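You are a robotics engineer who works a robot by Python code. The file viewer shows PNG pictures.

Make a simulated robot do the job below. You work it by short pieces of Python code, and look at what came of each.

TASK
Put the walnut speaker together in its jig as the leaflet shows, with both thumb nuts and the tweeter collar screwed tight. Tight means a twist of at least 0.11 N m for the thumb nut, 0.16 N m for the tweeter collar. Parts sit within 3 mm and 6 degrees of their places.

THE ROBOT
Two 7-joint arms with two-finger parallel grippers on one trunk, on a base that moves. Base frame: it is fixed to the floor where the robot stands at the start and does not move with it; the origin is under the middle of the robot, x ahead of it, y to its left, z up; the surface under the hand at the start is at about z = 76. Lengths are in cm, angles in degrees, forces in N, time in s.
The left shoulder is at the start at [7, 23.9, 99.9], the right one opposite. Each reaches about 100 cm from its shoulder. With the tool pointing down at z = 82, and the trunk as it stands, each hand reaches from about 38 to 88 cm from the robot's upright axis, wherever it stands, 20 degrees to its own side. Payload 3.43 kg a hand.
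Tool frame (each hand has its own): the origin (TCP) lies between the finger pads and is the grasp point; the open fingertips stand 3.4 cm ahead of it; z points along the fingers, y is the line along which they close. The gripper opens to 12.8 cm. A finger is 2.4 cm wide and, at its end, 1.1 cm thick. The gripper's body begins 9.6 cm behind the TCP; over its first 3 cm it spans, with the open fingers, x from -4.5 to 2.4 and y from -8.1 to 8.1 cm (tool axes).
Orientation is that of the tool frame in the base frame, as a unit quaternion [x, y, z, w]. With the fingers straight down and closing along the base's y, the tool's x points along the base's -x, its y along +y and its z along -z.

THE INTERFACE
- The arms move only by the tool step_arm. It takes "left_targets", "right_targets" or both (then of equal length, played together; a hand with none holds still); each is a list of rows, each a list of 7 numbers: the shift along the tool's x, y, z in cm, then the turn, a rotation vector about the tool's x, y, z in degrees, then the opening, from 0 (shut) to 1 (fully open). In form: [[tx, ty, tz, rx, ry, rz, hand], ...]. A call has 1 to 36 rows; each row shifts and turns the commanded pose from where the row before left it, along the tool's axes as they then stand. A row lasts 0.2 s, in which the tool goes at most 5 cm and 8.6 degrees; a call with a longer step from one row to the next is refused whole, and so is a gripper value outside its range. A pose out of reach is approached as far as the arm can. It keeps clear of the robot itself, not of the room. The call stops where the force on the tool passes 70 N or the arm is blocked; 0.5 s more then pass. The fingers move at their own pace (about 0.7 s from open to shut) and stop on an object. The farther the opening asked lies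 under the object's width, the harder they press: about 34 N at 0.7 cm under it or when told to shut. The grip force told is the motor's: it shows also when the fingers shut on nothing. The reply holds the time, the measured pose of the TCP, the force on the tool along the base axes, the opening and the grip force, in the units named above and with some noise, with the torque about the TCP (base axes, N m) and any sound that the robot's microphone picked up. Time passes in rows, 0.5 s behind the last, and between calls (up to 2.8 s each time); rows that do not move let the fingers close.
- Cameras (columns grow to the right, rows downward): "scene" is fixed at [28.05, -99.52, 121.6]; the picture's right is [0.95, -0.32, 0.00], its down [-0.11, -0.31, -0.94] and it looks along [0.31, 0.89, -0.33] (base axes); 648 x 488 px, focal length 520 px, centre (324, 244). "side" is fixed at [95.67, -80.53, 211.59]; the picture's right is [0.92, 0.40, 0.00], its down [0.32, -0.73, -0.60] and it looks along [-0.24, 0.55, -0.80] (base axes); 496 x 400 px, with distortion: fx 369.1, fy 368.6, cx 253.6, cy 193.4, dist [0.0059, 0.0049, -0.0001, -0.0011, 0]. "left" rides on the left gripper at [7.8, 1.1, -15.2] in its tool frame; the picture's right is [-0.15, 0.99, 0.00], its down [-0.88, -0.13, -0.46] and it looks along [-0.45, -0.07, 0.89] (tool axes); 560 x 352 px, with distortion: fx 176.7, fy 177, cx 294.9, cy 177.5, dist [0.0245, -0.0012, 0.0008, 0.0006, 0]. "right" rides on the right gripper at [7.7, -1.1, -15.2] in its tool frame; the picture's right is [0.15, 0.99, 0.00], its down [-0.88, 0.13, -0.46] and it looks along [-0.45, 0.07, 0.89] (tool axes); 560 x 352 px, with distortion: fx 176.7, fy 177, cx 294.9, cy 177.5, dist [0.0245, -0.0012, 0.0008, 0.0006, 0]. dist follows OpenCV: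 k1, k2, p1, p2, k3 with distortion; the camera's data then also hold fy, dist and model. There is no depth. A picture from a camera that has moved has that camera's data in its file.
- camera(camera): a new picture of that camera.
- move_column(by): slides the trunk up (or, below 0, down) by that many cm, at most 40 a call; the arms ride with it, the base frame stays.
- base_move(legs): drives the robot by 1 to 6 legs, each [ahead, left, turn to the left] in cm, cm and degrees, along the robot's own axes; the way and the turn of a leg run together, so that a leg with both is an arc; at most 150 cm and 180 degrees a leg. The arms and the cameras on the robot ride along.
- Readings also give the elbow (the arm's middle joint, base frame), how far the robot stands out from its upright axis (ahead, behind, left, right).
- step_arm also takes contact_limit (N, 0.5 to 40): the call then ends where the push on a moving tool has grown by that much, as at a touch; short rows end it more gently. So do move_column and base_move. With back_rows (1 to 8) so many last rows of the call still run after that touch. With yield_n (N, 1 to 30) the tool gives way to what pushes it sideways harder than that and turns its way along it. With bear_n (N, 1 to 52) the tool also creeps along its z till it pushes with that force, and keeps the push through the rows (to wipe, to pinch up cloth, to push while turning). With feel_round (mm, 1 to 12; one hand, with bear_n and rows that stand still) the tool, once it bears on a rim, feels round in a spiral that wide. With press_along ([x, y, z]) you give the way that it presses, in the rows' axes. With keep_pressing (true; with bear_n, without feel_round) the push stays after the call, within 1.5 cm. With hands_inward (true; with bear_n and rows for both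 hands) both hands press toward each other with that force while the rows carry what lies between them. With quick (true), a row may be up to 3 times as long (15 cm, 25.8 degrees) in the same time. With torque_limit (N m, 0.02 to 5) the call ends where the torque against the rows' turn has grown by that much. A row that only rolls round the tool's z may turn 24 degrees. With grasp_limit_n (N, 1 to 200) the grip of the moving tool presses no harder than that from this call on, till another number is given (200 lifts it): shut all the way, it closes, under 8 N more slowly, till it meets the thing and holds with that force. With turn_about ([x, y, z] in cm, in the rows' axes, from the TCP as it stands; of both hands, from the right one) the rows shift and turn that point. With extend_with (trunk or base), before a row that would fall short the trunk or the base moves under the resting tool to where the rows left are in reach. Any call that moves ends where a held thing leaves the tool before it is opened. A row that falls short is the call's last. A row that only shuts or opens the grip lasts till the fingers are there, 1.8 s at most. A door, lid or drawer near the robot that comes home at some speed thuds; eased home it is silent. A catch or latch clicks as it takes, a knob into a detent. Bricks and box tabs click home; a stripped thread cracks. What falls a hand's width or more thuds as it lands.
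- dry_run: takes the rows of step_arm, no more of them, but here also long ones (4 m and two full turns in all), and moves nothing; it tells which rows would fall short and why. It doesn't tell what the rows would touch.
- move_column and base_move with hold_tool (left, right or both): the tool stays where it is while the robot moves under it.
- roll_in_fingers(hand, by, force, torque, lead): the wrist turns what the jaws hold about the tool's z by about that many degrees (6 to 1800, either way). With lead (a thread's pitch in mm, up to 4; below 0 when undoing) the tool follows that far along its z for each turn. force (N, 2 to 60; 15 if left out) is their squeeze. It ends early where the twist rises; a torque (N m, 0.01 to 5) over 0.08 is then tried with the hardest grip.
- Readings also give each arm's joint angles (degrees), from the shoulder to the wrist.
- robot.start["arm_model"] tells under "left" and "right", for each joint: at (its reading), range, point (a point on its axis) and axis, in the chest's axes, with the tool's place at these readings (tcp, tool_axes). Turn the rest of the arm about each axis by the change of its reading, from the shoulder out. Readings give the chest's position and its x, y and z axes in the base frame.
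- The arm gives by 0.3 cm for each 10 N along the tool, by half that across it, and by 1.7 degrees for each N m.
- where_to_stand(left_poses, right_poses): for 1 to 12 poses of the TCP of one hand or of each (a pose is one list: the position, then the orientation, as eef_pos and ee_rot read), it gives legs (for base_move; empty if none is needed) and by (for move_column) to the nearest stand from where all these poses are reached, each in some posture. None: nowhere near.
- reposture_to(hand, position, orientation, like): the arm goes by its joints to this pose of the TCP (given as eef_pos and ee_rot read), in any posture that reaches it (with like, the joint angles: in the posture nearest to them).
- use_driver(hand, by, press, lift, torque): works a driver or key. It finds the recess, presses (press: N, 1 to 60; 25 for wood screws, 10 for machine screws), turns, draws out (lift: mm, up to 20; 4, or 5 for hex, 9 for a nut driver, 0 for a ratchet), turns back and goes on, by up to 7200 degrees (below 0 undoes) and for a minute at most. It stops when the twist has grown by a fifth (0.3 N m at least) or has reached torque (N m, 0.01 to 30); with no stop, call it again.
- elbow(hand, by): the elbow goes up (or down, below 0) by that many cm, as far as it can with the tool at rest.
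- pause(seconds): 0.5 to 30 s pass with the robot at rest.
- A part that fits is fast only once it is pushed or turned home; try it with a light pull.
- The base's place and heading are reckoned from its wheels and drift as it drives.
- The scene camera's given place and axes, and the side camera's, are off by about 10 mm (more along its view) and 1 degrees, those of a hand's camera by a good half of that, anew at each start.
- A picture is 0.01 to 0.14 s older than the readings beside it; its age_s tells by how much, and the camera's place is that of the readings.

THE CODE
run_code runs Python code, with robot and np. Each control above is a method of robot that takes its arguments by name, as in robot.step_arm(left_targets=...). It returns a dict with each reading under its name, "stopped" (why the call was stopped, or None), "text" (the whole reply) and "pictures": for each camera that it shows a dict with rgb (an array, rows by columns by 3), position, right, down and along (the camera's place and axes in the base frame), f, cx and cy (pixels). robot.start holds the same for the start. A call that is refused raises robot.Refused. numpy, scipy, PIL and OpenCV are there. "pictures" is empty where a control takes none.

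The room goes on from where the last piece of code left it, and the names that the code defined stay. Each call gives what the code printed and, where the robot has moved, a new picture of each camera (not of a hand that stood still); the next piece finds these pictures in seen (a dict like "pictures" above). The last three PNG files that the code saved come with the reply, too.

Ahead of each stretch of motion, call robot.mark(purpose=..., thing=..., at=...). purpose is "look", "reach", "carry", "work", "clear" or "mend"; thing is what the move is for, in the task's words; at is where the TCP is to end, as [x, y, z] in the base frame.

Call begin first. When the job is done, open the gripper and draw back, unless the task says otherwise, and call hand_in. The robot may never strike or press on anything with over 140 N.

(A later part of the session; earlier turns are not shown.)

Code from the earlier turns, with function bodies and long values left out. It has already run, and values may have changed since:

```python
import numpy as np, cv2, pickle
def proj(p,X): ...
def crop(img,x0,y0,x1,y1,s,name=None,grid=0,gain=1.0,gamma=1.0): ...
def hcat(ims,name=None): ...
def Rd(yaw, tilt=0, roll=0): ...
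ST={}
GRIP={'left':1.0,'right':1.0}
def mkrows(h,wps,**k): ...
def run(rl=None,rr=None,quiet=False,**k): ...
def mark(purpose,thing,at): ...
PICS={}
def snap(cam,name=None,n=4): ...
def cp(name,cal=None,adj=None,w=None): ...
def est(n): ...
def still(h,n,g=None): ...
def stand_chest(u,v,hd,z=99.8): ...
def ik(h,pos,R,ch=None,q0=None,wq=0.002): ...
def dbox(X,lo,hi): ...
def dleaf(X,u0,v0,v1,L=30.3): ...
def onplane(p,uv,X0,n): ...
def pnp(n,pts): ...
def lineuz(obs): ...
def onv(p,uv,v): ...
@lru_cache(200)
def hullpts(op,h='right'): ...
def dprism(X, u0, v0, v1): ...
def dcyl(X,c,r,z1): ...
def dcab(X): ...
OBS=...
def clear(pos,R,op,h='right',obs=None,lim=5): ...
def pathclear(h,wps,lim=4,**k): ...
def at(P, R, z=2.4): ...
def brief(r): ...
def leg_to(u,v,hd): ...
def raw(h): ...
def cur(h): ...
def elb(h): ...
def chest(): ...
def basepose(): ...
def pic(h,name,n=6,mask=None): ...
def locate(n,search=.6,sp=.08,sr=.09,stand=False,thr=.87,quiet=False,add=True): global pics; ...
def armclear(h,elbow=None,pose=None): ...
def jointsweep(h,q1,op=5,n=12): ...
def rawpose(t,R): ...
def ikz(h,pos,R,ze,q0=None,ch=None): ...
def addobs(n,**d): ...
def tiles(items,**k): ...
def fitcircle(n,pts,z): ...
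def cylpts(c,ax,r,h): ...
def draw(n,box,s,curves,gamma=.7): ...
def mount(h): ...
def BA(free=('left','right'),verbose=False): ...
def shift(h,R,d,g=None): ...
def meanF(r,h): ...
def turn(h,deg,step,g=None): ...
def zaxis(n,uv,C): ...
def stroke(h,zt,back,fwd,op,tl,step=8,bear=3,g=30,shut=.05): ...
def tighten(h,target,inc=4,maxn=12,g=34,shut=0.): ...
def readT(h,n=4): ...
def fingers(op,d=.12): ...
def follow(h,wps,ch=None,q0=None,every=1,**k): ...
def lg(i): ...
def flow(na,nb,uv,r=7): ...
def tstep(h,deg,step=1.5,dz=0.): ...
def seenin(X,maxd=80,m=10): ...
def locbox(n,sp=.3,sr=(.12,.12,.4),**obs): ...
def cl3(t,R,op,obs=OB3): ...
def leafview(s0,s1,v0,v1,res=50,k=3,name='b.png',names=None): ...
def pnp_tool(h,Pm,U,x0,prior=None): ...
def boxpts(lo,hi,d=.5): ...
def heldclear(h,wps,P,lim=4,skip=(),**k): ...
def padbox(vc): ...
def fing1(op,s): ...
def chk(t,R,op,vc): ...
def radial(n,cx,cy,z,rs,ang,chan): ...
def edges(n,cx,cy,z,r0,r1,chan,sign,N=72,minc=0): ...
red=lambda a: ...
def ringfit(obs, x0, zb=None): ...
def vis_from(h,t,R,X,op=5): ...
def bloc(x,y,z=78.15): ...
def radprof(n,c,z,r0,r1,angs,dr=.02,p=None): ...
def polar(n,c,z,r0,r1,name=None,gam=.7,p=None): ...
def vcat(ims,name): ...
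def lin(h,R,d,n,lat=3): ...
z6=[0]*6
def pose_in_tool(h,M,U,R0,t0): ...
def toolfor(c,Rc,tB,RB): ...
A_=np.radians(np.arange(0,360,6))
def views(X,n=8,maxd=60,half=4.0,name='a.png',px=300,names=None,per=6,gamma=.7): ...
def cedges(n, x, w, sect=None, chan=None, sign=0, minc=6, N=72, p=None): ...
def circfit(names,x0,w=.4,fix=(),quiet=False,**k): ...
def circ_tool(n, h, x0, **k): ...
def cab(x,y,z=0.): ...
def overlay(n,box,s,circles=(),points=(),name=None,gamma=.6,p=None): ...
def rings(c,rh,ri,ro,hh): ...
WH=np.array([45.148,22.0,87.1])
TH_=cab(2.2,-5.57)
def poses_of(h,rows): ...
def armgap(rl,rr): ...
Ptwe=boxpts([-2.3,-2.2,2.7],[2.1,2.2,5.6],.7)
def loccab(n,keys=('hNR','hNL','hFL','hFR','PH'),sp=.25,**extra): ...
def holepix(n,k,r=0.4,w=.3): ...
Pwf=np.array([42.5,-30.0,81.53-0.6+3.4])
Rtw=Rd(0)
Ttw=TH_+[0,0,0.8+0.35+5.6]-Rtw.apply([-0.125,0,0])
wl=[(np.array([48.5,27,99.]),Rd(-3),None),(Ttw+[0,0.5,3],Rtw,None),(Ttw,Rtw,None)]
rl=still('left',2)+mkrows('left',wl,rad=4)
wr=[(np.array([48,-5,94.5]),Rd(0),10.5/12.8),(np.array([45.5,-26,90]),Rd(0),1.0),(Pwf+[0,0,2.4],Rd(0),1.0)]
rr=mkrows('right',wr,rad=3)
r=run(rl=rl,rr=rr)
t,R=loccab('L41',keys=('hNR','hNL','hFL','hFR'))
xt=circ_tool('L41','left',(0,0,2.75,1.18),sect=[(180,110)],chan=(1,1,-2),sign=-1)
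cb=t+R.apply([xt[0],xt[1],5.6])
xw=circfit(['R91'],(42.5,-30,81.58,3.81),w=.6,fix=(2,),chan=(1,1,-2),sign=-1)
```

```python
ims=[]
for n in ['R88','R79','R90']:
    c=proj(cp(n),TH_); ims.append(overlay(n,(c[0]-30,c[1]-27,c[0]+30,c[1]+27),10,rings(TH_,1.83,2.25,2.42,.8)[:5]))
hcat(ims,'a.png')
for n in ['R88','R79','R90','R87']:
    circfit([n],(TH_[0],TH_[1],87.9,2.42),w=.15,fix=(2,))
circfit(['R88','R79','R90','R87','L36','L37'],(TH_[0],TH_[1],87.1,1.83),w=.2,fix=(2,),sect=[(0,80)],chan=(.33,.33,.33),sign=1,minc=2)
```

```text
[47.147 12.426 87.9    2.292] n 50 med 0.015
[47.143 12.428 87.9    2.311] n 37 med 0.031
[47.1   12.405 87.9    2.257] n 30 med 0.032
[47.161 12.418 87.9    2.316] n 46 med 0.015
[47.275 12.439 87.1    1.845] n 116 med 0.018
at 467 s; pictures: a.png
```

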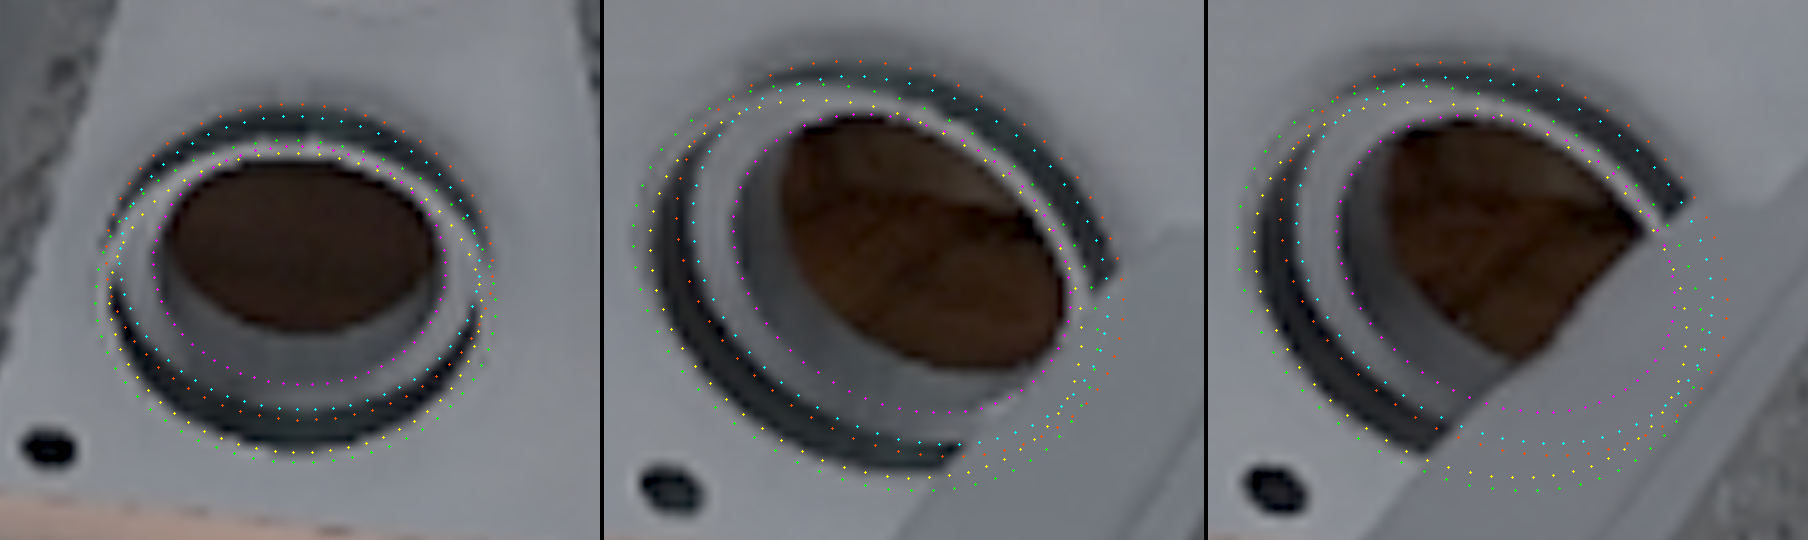

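```python
TH_=np.array([47.28,12.44,87.1])
Rl=cur('left')[1]; Rr=cur('right')[1]
r=run(rl=lin('left',Rl,[0.0,0.06,-2.45],8,lat=2),rr=lin('right',Rr,[-0.03,0.36,-2.18],8,lat=3),contact_limit=5)
pic('right','R92'); pic('left','L42'); locate('L42',sp=.15)
t,R=loccab('L42',keys=('hNR','hNL','hFL','hFR'))
xt=circ_tool('L42','left',(0,0,2.75,1.18),sect=[(180,110)],chan=(1,1,-2),sign=-1); print('tweeter top',t+R.apply(xt[:3]))
for zz in (2.7,2.85,3.0): xw=circ_tool('R92','right',(0,0,zz,3.81),w=.5,chan=(1,1,-2),sign=-1)
crop(PICS['L42']['rgb'],250,115,350,205,9,'a.png',gamma=.6)
```

```text
>> None ["left joints allow a turn about the tool's z of: [280.0, -100.0]", "right joints allow a turn about the tool's z of: [320.0, -100.0]"]
left p [47.2  12.4  91.59] ytr [-0.24 -0.    0.  ] open 4.26 gf 20.7 F [ 0.1 -0.7 -1.1] T [-0.04 -0.    0.  ] q [59.1, 33.9, -91.2, 126.0, 58.3, -90.2, 84.0] elb [ 41.  45. 117.]
right p [ 42.5  -29.71  84.54] ytr [ 0.1  -0.45  0.09] open 12.81 gf 0.1 F [-0.2 -0.   0.3] T [0.   0.   0.01] q [64.7, 59.7, -121.0, 134.6, -140.1, 66.1, -82.1] elb [ 45. -59. 124.]
L42 40 pts, med px 0.38 adj [ 0.02  -0.093  0.057 -0.062  0.003 -0.059] tool [47.223 12.483 91.48 ] [-0.211  0.166 -0.035] 
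hNR 0.37; hNL 0.37; hFL 0.36; hFR 0.37; L42 adj [-0.02 -0.12  0.02 -0.02 -0.   -0.08] res {'hNR': [-0.0, -0.1], 'hNL': [-0.0, -0.1], 'hFL': [-0.1, 0.1], 'hFR': [0.1, 0.2]} tool [47.184 12.467 91.444] [-0.23   0.17   0.002]
L42 tool circle [-0.142  0.017  2.75   1.175] n 44 med 0.01
tweeter top [47.335 12.483 88.695]
R92 tool circle [ 0.233 -0.173  2.7    3.743] n 72 med 0.009
R92 tool circle [ 0.171 -0.17   2.85   3.777] n 72 med 0.009
R92 tool circle [ 0.109 -0.165  3.     3.808] n 72 med 0.009
at 469 s; pictures: scene, right, left, side, a.png
```

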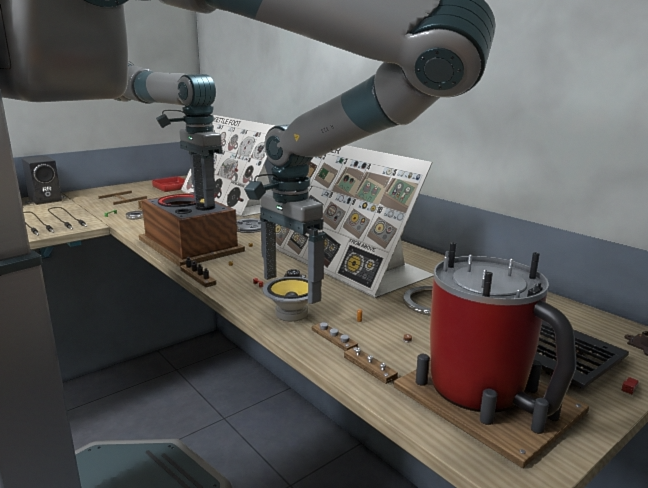

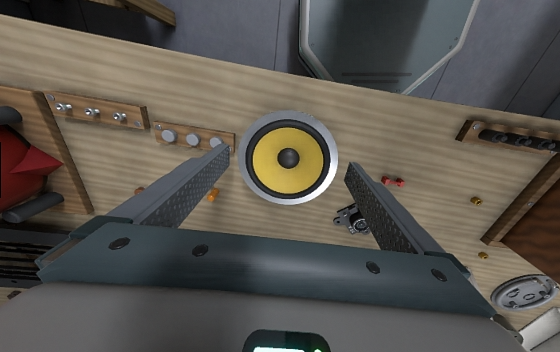

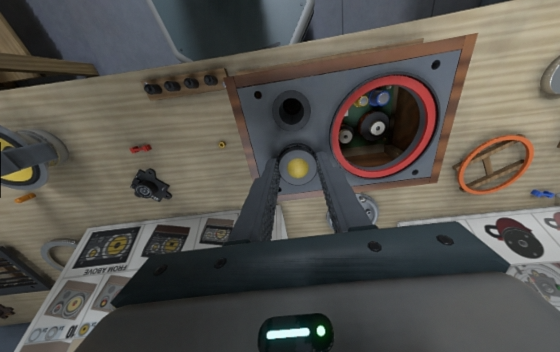

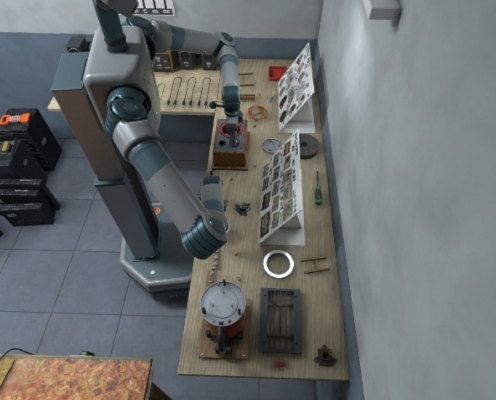

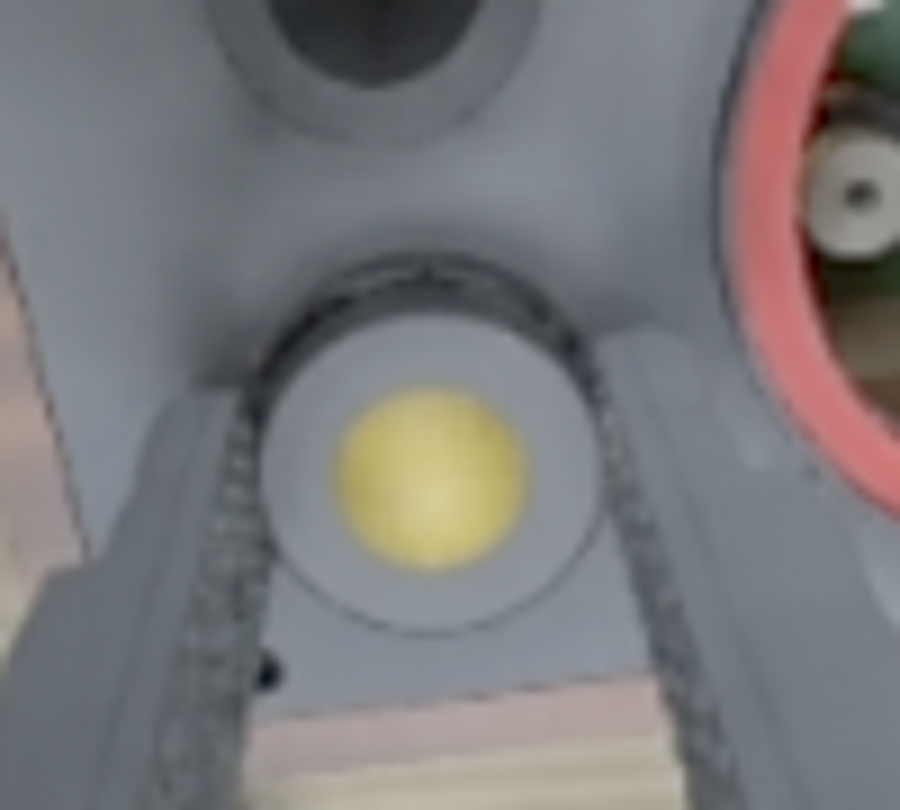

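```python
mark('work','tweeter',[47.15,12.44,91.25])
R=cur('left')[1]
r=run(rl=[shift('left',R,np.array([-0.04,-0.03,0]))]+still('left',3),bear_n=5); print([l for l in r['text'].split('\n') if 'heard' in l or 'mean' in l])
pic('left','L43'); locate('L43',sp=.15); t,R=loccab('L43',keys=('hNR','hNL','hFL','hFR'))
xt=circ_tool('L43','left',(0,0,2.75,1.18),sect=[(180,110)],chan=(1,1,-2),sign=-1); print('tweeter top',t+R.apply(xt[:3]))
crop(PICS['L43']['rgb'],250,115,350,205,9,'a.png',gamma=.6)
```

```text
>> None ["left joints allow a turn about the tool's z of: [280.0, -110.0]"]
left p [47.09 12.51 91.14] ytr [-0.02  0.13  0.09] open 4.26 gf 20.3 F [ 1.8 -0.9  5.3] T [-0.03 -0.05  0.05] q [58.8, 33.9, -91.4, 125.9, 57.7, -90.0, 84.0] elb [ 41.  45. 117.]
['left_mean force: [1.74, 0.1, 1.31]', 'right_mean force: [-0.09, 0.26, 0.2]']
L43 38 pts, med px 0.41 adj [ 0.053  0.084  0.031 -0.055 -0.037 -0.086] tool [47.173 12.43  91.184] [-0.188  0.307 -0.076] 
hNR 0.37; hNL 0.38; hFL 0.37; L43 adj [ 0.01  0.06 -0.03  0.01 -0.01 -0.11] res {'hNR': [0.0, -0.0], 'hNL': [-0.0, -0.0], 'hFL': [0.0, 0.1]} tool [47.121 12.419 91.119] [-0.211  0.276 -0.015]
L43 tool circle [-0.138  0.021  2.75   1.171] n 44 med 0.01
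tweeter top [47.273 12.439 88.37 ]
at 470 s; pictures: scene, left, side, a.png
```

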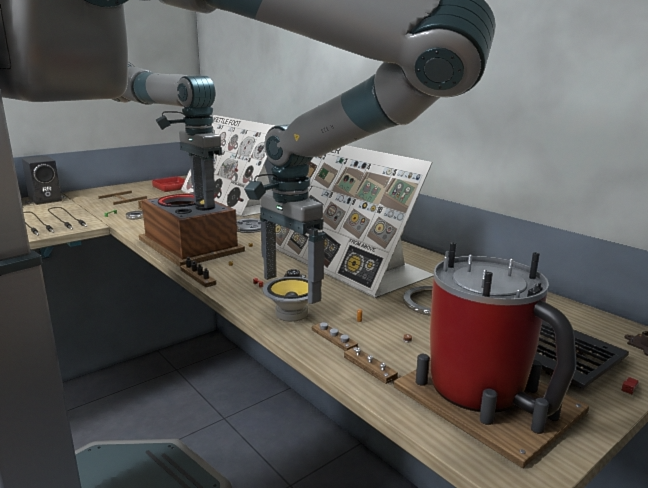

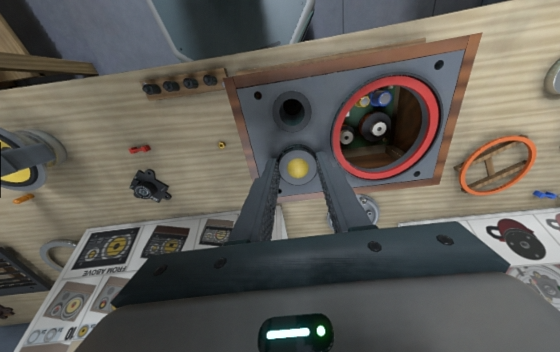

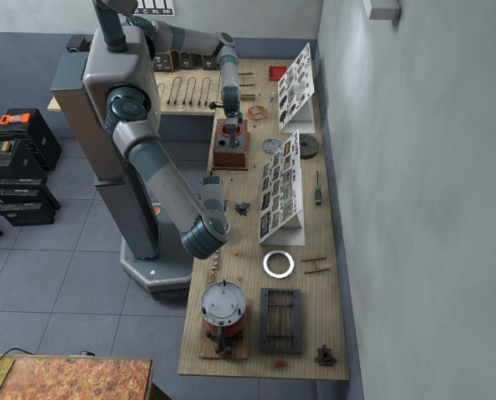

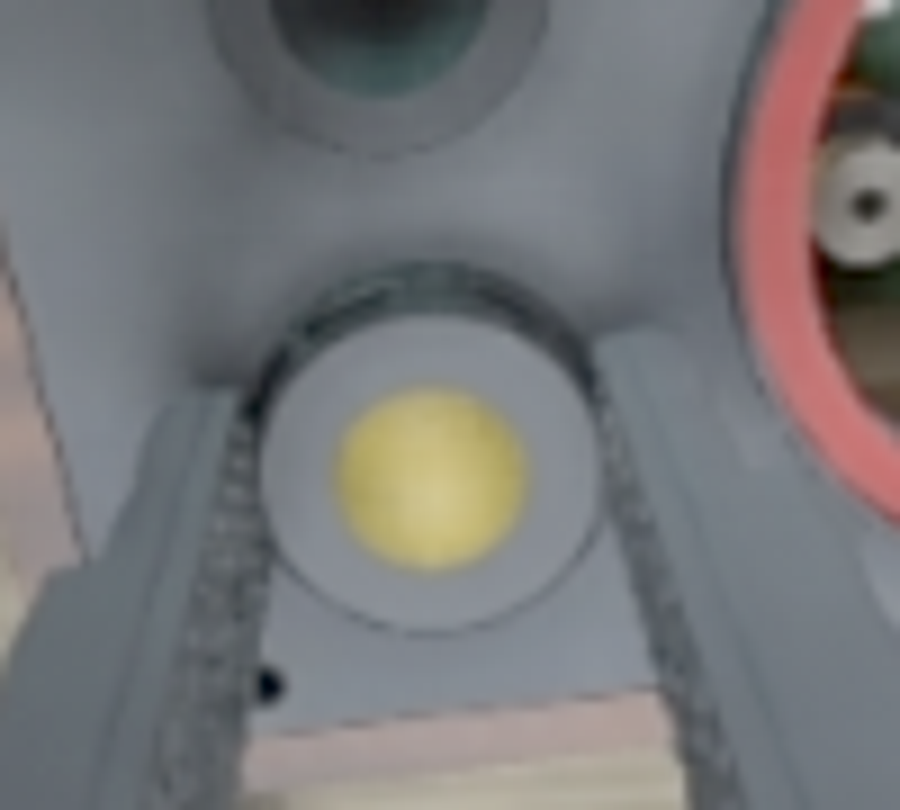

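```python
Rr=cur('right')[1]
rl=[[0,0,-0.15,0,0,0,GRIP['left']],z6+[5.2/12.8],z6+[5.2/12.8]]
rr=[shift('right',Rr,np.array([-0.07,-0.11,-0.2]))]+still('right',2)
r=run(rl=rl,rr=rr); print([l for l in r['text'].split('\n') if 'heard' in l])
pic('left','L44'); locate('L44',sp=.15); t,R=loccab('L44',keys=('hNR','hNL','hFL','hFR'))
for zz in (87.8,87.95,88.2): circfit(['L44'],(TH_[0],TH_[1],zz,1.18),w=.35,fix=(2,),sect=[(180,110)],chan=(1,1,-2),sign=-1)
crop(PICS['L44']['rgb'],250,115,350,205,9,'a.png',gamma=.6)
pic('right','R93')
for zz in (2.7,2.85): xw=circ_tool('R93','right',(0,0,zz,3.81),w=.5,chan=(1,1,-2),sign=-1)
```

```text
>> None ["left joints allow a turn about the tool's z of: [280.0, -110.0]", "right joints allow a turn about the tool's z of: [320.0, -100.0]"]
left p [47.17 12.45 91.01] ytr [-0.02  0.13  0.09] open 5.16 gf 0.0 F [-0.4 -0.  -0.3] T [0.02 0.   0.  ] q [58.7, 33.9, -91.5, 125.6, 57.6, -89.9, 83.9] elb [ 41.  46. 117.]
right p [ 42.35 -29.69  84.48] ytr [ 0.1  -0.45  0.09] open 12.81 gf 0.1 F [0.2 0.8 0. ] T [-0.03 -0.05 -0.06] q [64.4, 59.7, -121.0, 134.4, -140.4, 65.9, -82.1] elb [ 45. -60. 124.]
[]
L44 36 pts, med px 0.40 adj [ 0.08  -0.072  0.006 -0.138  0.009  0.06 ] tool [47.188 12.457 91.014] [-0.208  0.202 -0.04 ] 
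hNR 0.37; hNL 0.37; hFL 0.37; hFR 0.35; L44 adj [ 0.02 -0.13 -0.07 -0.03 -0.    0.06] res {'hNR': [0.0, -0.0], 'hNL': [-0.0, -0.0], 'hFL': [-0.0, -0.0], 'hFR': [0.0, 0.1]} tool [47.129 12.432 90.942] [-0.207  0.214  0.072]
[47.326 12.424 87.8    1.175] n 44 med 0.01
[47.261 12.43  87.95   1.166] n 44 med 0.01
[47.15  12.441 88.2    1.15 ] n 44 med 0.009
R93 tool circle [ 0.062 -0.08   2.7    3.789] n 72 med 0.01
R93 tool circle [-0.001 -0.076  2.85   3.822] n 72 med 0.01
at 471 s; pictures: scene, left, side, a.png
```

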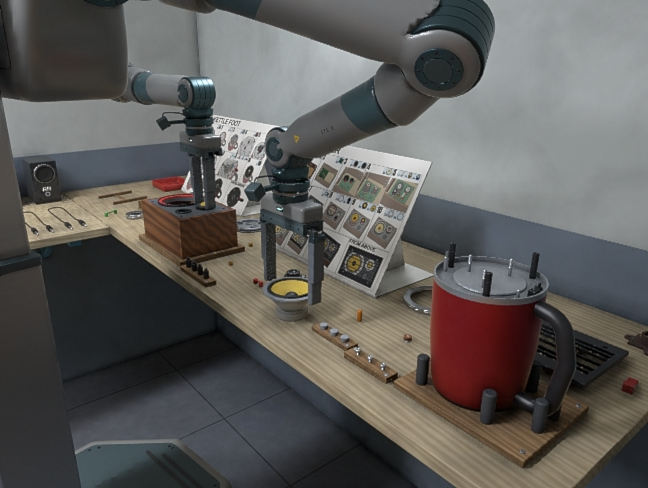

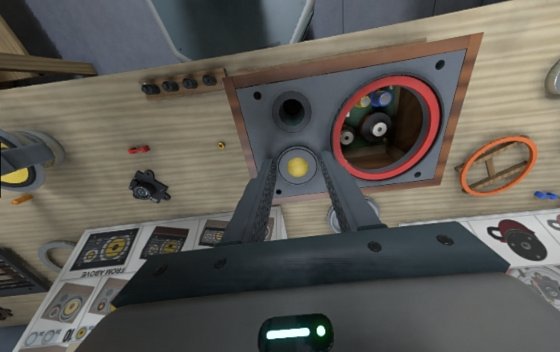

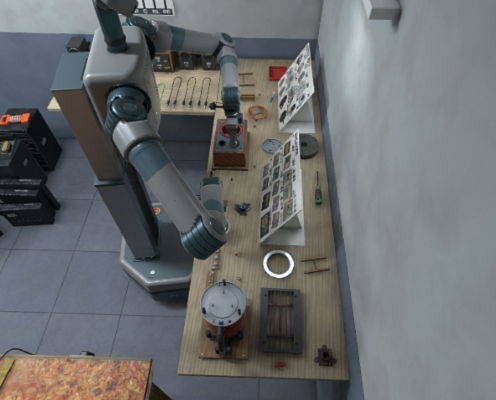

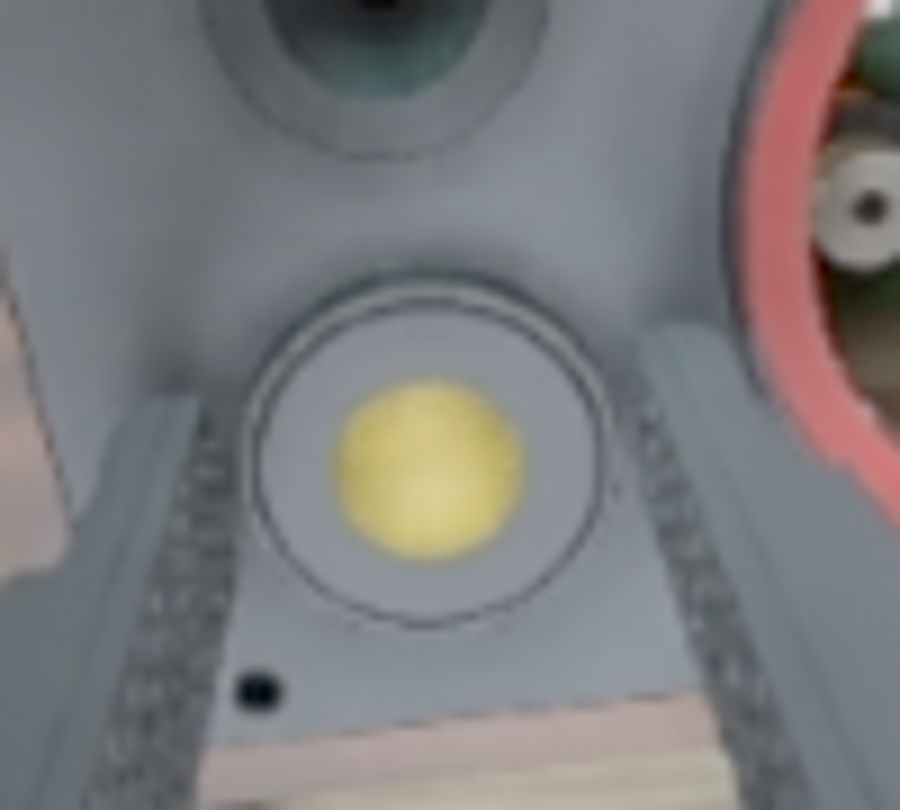

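```python
rl=[[-0.12,0,-0.95,0,0,0,5.2/12.8],z6+[3.0/12.8],z6+[3.0/12.8]]
rr=[z6+[1.0],z6+[9.8/12.8],z6+[9.8/12.8]]
r=run(rl=rl,rr=rr,grasp_limit_n=34)
r=run(rl=still('left',5),bear_n=12); print([l for l in r['text'].split('\n') if 'heard' in l or 'mean' in l])
pic('left','L45'); locate('L45',sp=.15); t,R=loccab('L45',keys=('hNR','hNL','hFL','hFR'))
pic('right','R94'); xw=circ_tool('R94','right',(0,0,2.8,3.81),w=.5,chan=(1,1,-2),sign=-1)
hcat([crop(PICS['L45']['rgb'],250,115,350,205,8,gamma=.6),crop(PICS['R94']['rgb'],220,100,360,220,6,gamma=.7)],'a.png')
```

```text
>> None ["left joints allow a turn about the tool's z of: [280.0, -100.0]", "right joints allow a turn about the tool's z of: [320.0, -100.0]"]
left p [47.2  12.49 91.96] ytr [-0.02  0.02  0.11] open 2.94 gf 0.0 F [-0.5  0.1 -0.6] T [-0.02  0.01 -0.02] q [59.4, 33.9, -90.9, 126.4, 58.7, -90.7, 84.2] elb [ 41.  46. 117.]
right p [ 42.34 -29.7   84.48] ytr [ 0.09 -0.07  0.25] open 10.58 gf 34.2 F [-0.7  0.2 -0.3] T [-0.01 -0.02  0.02] q [64.2, 59.9, -121.0, 134.5, -140.8, 65.7, -82.0] elb [ 44. -60. 124.]
>> None ["left joints allow a turn about the tool's z of: [280.0, -110.0]"]
left p [47.11 12.54 91.27] ytr [-0.13  0.13  0.09] open 2.93 gf 0.2 F [-3.1  1.1 14.2] T [-0.    0.05  0.01] q [58.8, 33.9, -91.0, 125.5, 58.0, -90.1, 83.5] elb [ 40.  45. 117.]
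['left_mean force: [-0.7, 0.96, 7.4]', 'right_mean force: [-0.65, -0.14, -0.21]']
L45 40 pts, med px 0.38 adj [ 0.046 -0.021 -0.11  -0.094  0.004  0.029] tool [47.287 12.517 91.268] [-0.222  0.2   -0.042] 
hNR 0.37; hNL 0.38; hFL 0.36; L45 adj [-0.02 -0.06 -0.17 -0.01  0.    0.01] res {'hNR': [0.0, 0.0], 'hNL': [-0.0, -0.1], 'hFL': [-0.0, 0.0]} tool [47.222 12.494 91.208] [-0.244  0.2    0.041]
R94 tool circle [ 0.052 -0.004  2.8    3.806] n 72 med 0.008
at 473 s; pictures: scene, right, left, side, a.png
```

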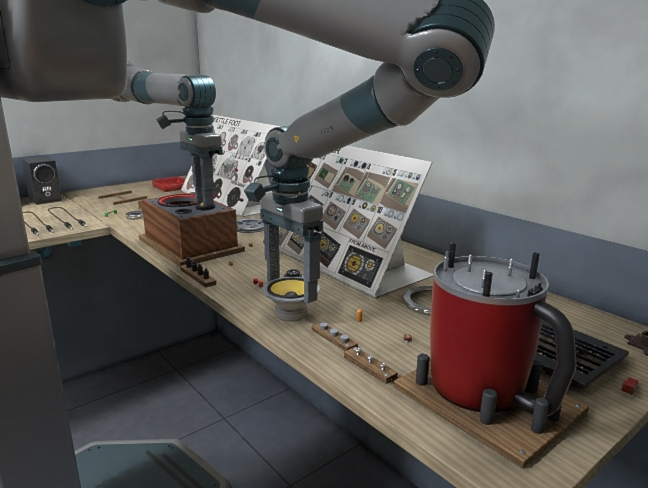

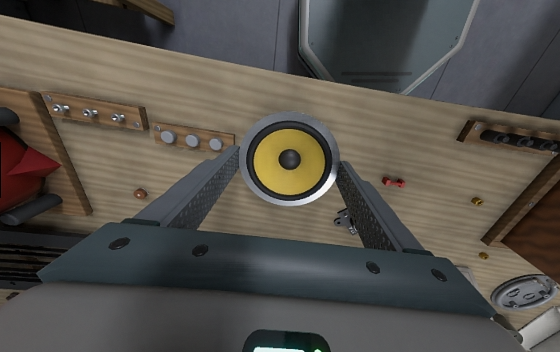

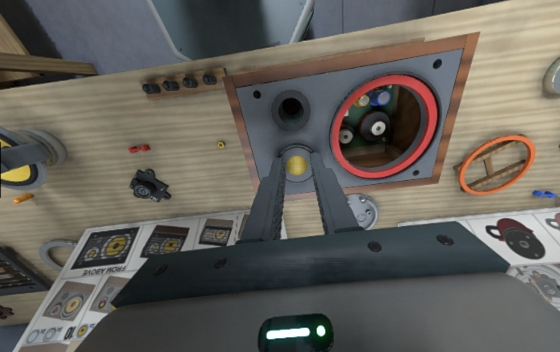

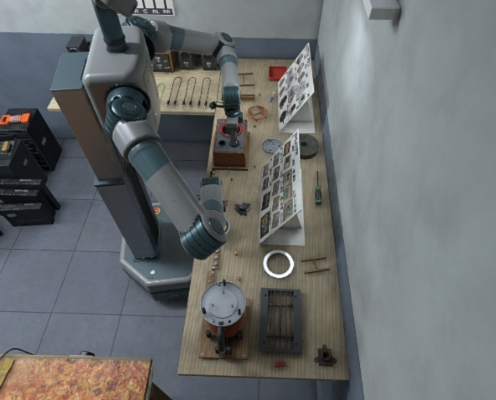

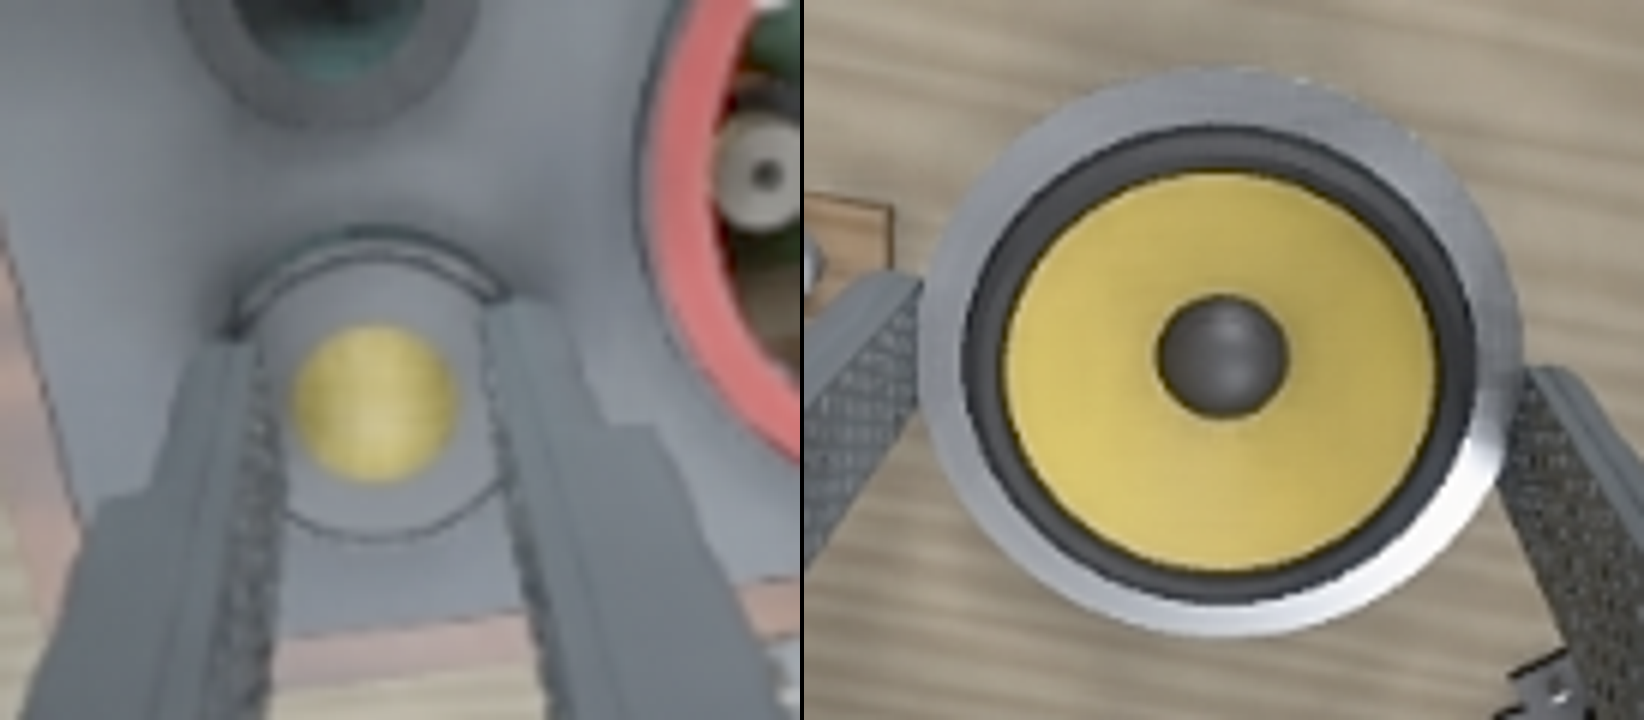

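```python
Rl=cur('left')[1]; Rr=cur('right')[1]
mark('carry','woofer',[WH[0],WH[1],91.1])
r=run(rl=[shift('left',Rl,np.array([0,0,d])) for d in (1,1.5,1.5,0.5)],rr=[shift('right',Rr,np.array([0,0,d])) for d in (.3,.5,.5,.2)])
pic('right','R95'); xw=circ_tool('R95','right',(0,0,2.8,3.81),w=.5,chan=(1,1,-2),sign=-1)
print(meanF(robot.pause(seconds=.5),'right') if False else ST['right_force'])
CO=circfit(['L4','L26','L32','L25','L29','R53','L3'],(43.8,51.95,77.1,2.87),w=.4,sect=[(0,80)])
CI=circfit(['L4','L26','L32','L25','L29','R53','L3'],(CO[0],CO[1],CO[2],1.6),w=.3,sect=[(180,80)])
snap('scene','SC6'); crop(PICS['SC6']['rgb'],250,240,340,330,9,'a.png',gamma=.7)
```

```text
>> None ["left joints allow a turn about the tool's z of: [280.0, -100.0]", "right joints allow a turn about the tool's z of: [320.0, -100.0]"]
left p [47.18 12.39 95.32] ytr [-0.13  0.02  0.11] open 2.95 gf 0.1 F [0.1 0.2 1.2] T [-0.01 -0.02 -0.02] q [61.7, 34.0, -88.4, 129.3, 62.5, -93.6, 85.8] elb [ 41.  46. 118.]
right p [ 42.37 -29.84  85.79] ytr [ 0.1  -0.18  0.27] open 10.56 gf 34.2 F [-0.2  0.2 -3.9] T [-0.02  0.02  0.02] q [65.6, 60.9, -120.5, 136.4, -139.3, 67.1, -82.4] elb [ 44. -60. 125.]
R95 tool circle [ 0.053 -0.004  2.8    3.808] n 72 med 0.01
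[-0.3, 0.1, -3.9]
[43.714 52.084 77.315  2.809] n 200 med 0.029
[43.73  52.079 77.305  1.579] n 220 med 0.029
at 474 s; pictures: scene, right, left, side, a.png
```

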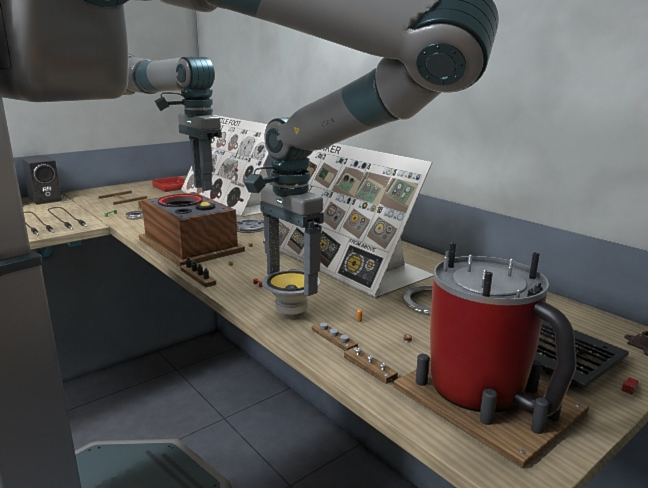

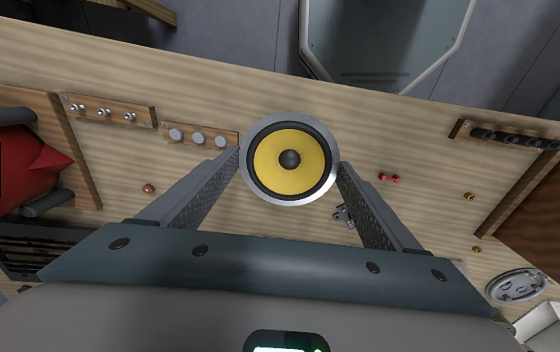

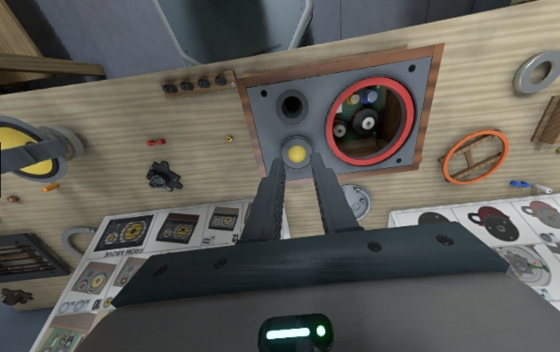

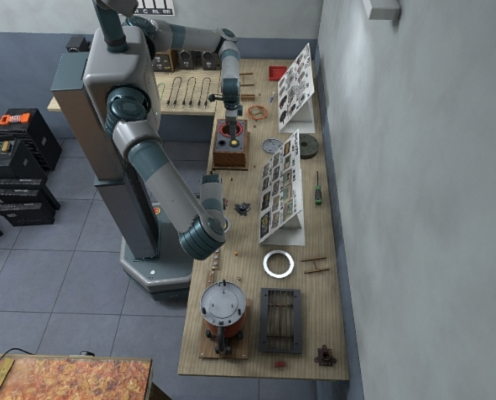

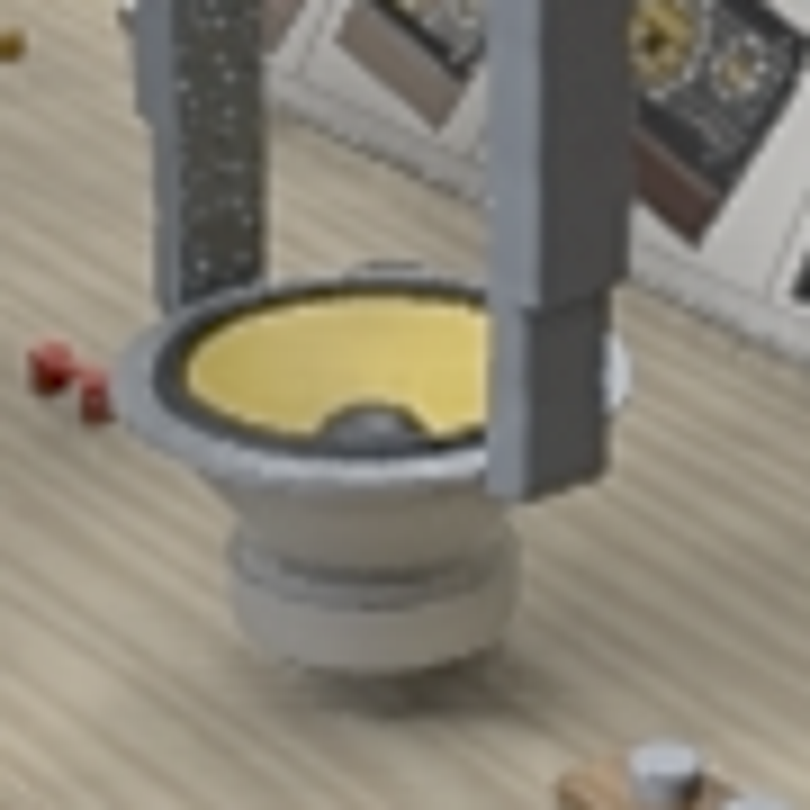

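```python
OBS.pop('woofer',None)
Pco=np.array([43.72,52.08,77.31-0.55+3.4]); Rco=Rd(30)
t,R=cur('left'); t2,R2=cur('right')
wl=[(np.array([46,36,95.]),Rd(15),7.0/12.8),(Pco+[0,-0.5,7],Rco,None),(Pco+[0,0,2.2],Rco,None)]
Rw_=Rd(0); Twf=np.array([WH[0],WH[1],92.6])-Rw_.apply([0.053,0,0])
wr=[(np.array([45.5,-26,89.5]),Rw_,None),(np.array([48,-6,98.5]),Rw_,None),(Twf+[0,0,6.2],Rw_,None),(Twf,Rw_,None)]
Pwoo=np.array([[r_0*np.cos(a),r_0*np.sin(a),z] for a in A_ for r_0,z in ((5.42,3.1),(3.2,6),(3.2,8.45))])
print(pathclear('left',wl,rad=4),pathclear('right',wr,rad=[2,5,1.5,1]),heldclear('right',wr,Pwoo,rad=[2,5,1.5,1]))
follow('right',wr,rad=[2,5,1.5,1],every=4)
rl=mkrows('left',wl,rad=4); rr=mkrows('right',wr,rad=[2,5,1.5,1],v=3.2,acc=2); print(len(rl),len(rr),armgap(rl,rr))
for p_,R_ in poses_of('right',rr): print((p_+R_.apply([0,0,8.45])).round(1),end=' ')
```

```text
{'table': (3.0, 'finger', [44.0, 52.0, 82.0])} {'cab': (2.2, 'finger', [45.0, 22.0, 93.0])} {'table': (1.8, [43.0, -29.0, 86.0]), 'cab': (2.6, [45.0, 22.0, 93.0])}
0 [ 43. -29.  87.] [  67.   59. -120.  137. -137.   68.  -82.] e0.0 [ 45. -60. 125.] {}
4 [ 47. -16.  94.] [  75.   40. -110.  137. -121.   79.  -70.] e0.0 [ 55. -48. 126.] {}
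8 [48. -1. 99.] [  78.   18. -102.  126. -109.   84.  -62.] e0.0 [ 61. -32. 127.] {}
12 [46. 15. 99.] [  77.   -3.  -99.  106. -105.   85.  -62.] e0.0 [ 59. -16. 126.] {}
16 [45. 22. 93.] [  72.  -13. -103.   89. -108.   81.  -67.] e0.0 [ 55. -10. 122.] {}
13 22 (np.float64(15.2), 21, 22)
[ 42.7 -29.3  77.8] [ 43.9 -27.9  79.2] [ 45.3 -25.8  81. ] [ 45.9 -23.1  82.3] [ 46.2 -20.3  83.6] [ 46.6 -17.5  84.9] [ 46.9 -14.7  86.1] [ 47.3 -11.9  87.4] [47.6 -9.1 88.6] [47.7 -6.2 89.5] [47.7 -3.1 90. ] [47.4 -0.1 90.1] [47.1  3.  90.1] [46.8  6.1 90.2] [46.5  9.2 90.2] [46.2 12.2 90.2] [45.9 15.3 90.3] [45.6 18.4 90.3] [45.3 21.4 90.1] [45.2 22.  87.2] [45.2 22.  84.9] [45.2 22.  84.1]
at 474 s; pictures: none, as the robot has not moved
```

```python
r=run(rl=rl,rr=rr)
pic('right','R96'); locate('R96',sp=.15); t,R=loccab('R96',keys=('hNR','hNL','hFL','hFR'))
xw=circ_tool('R96','right',(0,0,2.8,3.81),w=.5,chan=(1,1,-2),sign=-1); print('woofer',t+R.apply(xw[:3]),WH)
pic('left','L46'); locate('L46',sp=.15)
xc=circfit(['L46'],(43.72,52.08,77.31,1.58),w=.35,fix=(2,),sect=[(180,100)]); circfit(['L46'],(43.72,52.08,77.31,2.83),w=.35,fix=(2,),sect=[(0,100)])
hcat([crop(PICS['R96']['rgb'],220,90,360,220,6,gamma=.7),overlay('L46',(250,115,345,200),9,[xc,(*xc[:3],2.85)])],'a.png')
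```

```text
>> None ["left joints allow a turn about the tool's z of: [230.0, -110.0]", "right joints allow a turn about the tool's z of: [250.0, -100.0]"]
left p [43.6  52.13 82.29] ytr [30.04 -0.    0.  ] open 7.04 gf 0.0 F [ 0.2 -0.3  0.1] T [ 0.01 -0.04  0.  ] q [48.8, 73.4, -88.7, 101.9, 67.6, -55.7, 57.4] elb [ 18.  61. 126.]
right p [45.45 22.02 92.38] ytr [ 0.1   0.18 -0.27] open 10.56 gf 33.9 F [ 0.6 -1.7 -4.4] T [ 0.03 -0.01  0.  ] q [71.8, -12.0, -103.7, 90.1, -108.3, 80.8, -66.2] elb [ 56. -10. 123.]
R96 34 pts, med px 0.41 adj [-0.088  0.071  0.004 -0.026 -0.05  -0.081] tool [45.499 22.017 92.483] [ 0.14   0.238 -0.191] 
hNR 0.38; hNL 0.38; R96 adj [-0.15  0.03 -0.08  0.01  0.01 -0.1 ] res {'hNR': [0.0, -0.0], 'hNL': [-0.0, 0.0]} tool [45.418 21.987 92.39 ] [ 0.123  0.176 -0.159]
R96 tool circle [ 0.053 -0.002  2.8    3.807] n 72 med 0.01
woofer [45.374 21.977 89.589] [45.148 22.    87.1  ]
L46 9 pts, med px 0.47 adj [ 0.084 -0.09   0.087 -0.003 -0.005  0.054] tool [43.607 52.16  82.346] [30.049  0.066 -0.039] 
[43.779 52.044 77.31   1.591] n 40 med 0.01
[43.705 52.025 77.31   2.871] n 38 med 0.023
at 480 s; pictures: scene, right, left, side, a.png
```

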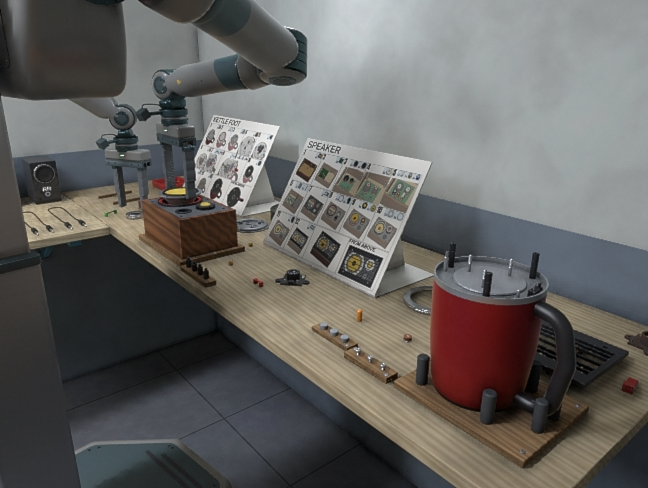

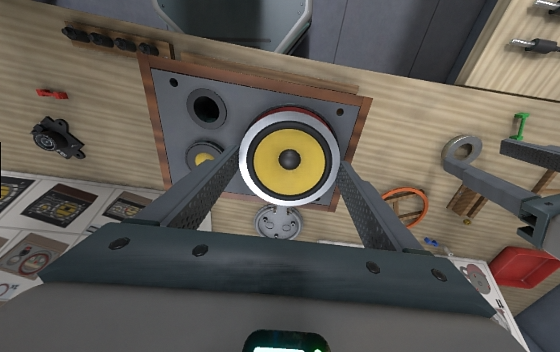

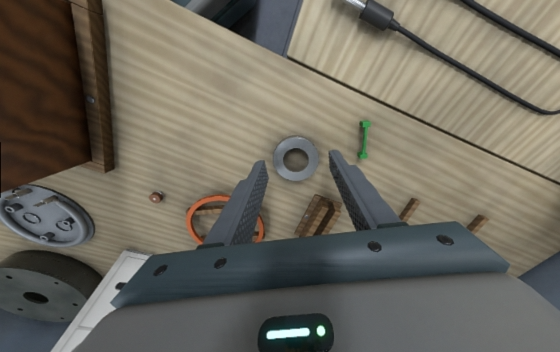

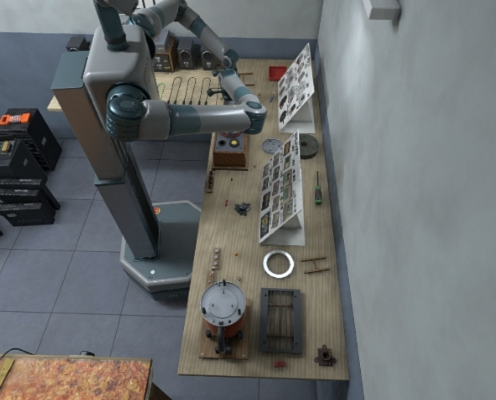

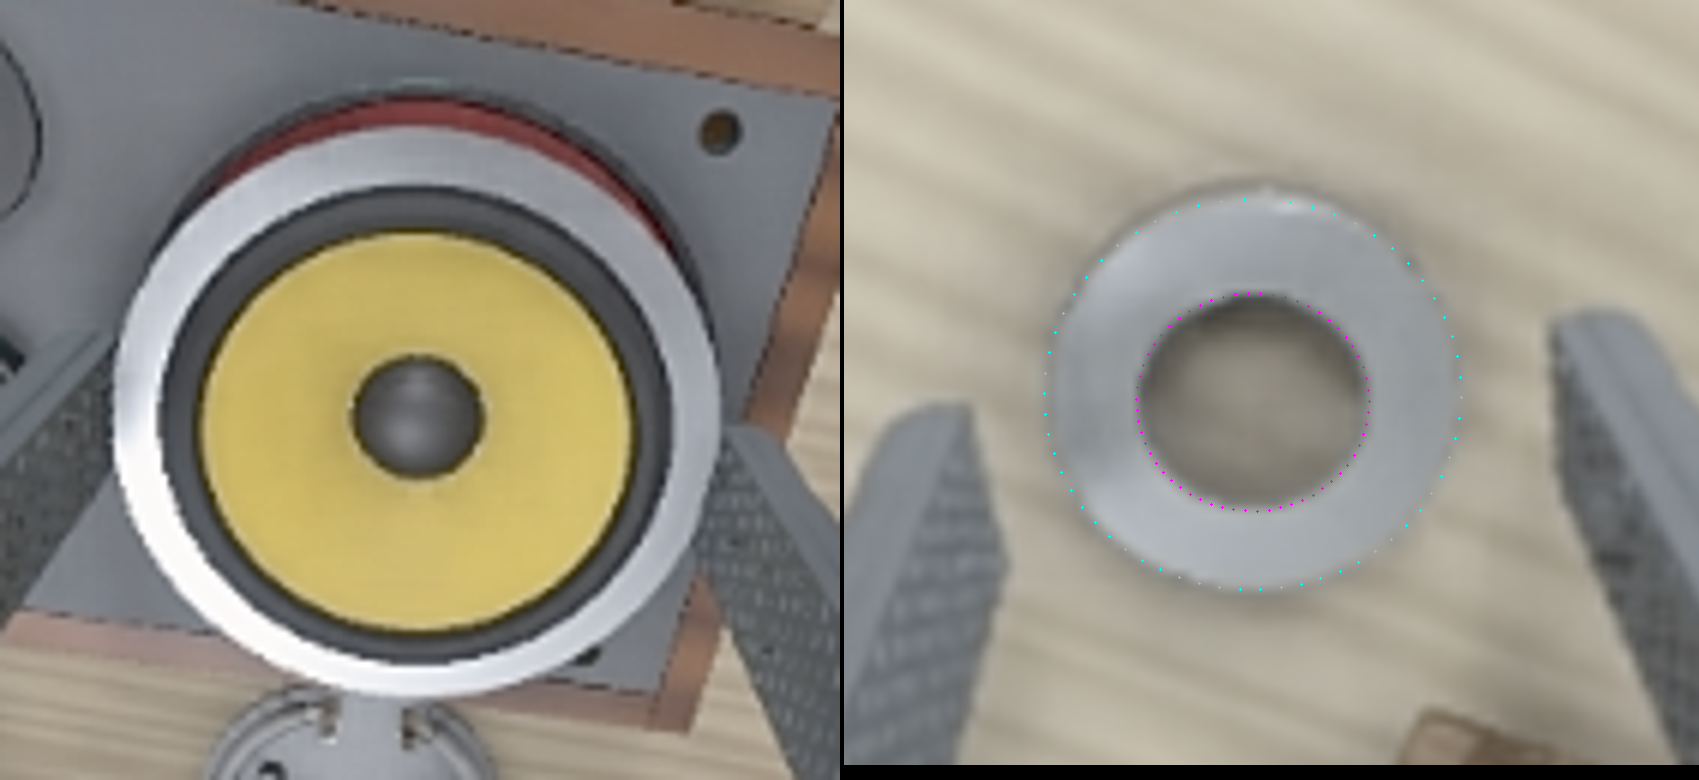

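```python
Rl=cur('left')[1]; Rr=cur('right')[1]
r=run(rl=lin('left',Rl,[0.14,-0.11,-2.33],5,lat=2),rr=lin('right',Rr,[-0.19,0.02,-1.0],5,lat=2),contact_limit=5)
pic('right','R97'); locate('R97',sp=.15); t,R=loccab('R97',keys=('hNR','hNL','hFL','hFR'))
xw=circ_tool('R97','right',(0,0,2.8,3.81),w=.5,chan=(1,1,-2),sign=-1); print('woofer',t+R.apply(xw[:3]),WH)
pic('left','L47'); locate('L47',sp=.15); t,R=est('L47')
xc=circ_tool('L47','left',(0,0,t[2]-77.31,1.58),w=.35,sect=[(180,100)])
overlay('R97',(220,90,360,220),8,rings(WH,4.6,5.48,5.65,.6)[2:4],name='a.png')
```

```text
>> None ["left joints allow a turn about the tool's z of: [230.0, -120.0]", "right joints allow a turn about the tool's z of: [240.0, -110.0]"]
left p [43.9  52.15 80.07] ytr [30.04 -0.05 -0.1 ] open 7.04 gf 0.0 F [ 0.2 -0.1 -0.4] T [-0.04  0.01 -0.01] q [47.1, 71.2, -89.0, 98.8, 66.9, -53.7, 57.2] elb [ 19.  61. 125.]
right p [45.13 22.06 91.5 ] ytr [ 0.1   0.18 -0.27] open 10.56 gf 33.5 F [ 0.5 -0.6 -4.5] T [-0.01 -0.06  0.01] q [71.0, -12.2, -104.5, 89.6, -109.0, 80.2, -66.2] elb [ 55. -10. 122.]
R97 27 pts, med px 0.32 adj [-0.144  0.007  0.032  0.019 -0.006 -0.084] tool [45.231 21.944 91.553] [ 0.16   0.244 -0.152] 
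hNR 0.38; hNL 0.38; hFL 0.38; R97 adj [-0.23  0.03 -0.03  0.02  0.   -0.13] res {'hNR': [0.1, -0.1], 'hNL': [-0.0, -0.1], 'hFL': [-0.0, 0.1]} tool [45.148 21.964 91.487] [ 0.117  0.234 -0.156]
R97 tool circle [ 0.053 -0.004  2.8    3.809] n 72 med 0.01
woofer [45.106 21.952 88.687] [45.148 22.    87.1  ]
L47 8 pts, med px 0.42 adj [-0.003 -0.173  0.052 -0.009  0.01   0.065] tool [43.836 52.051 80.   ] [30.053  0.051 -0.061] 
L47 tool circle [0.082 0.023 2.69  1.583] n 40 med 0.009
at 481 s; pictures: scene, right, left, side, a.png
```

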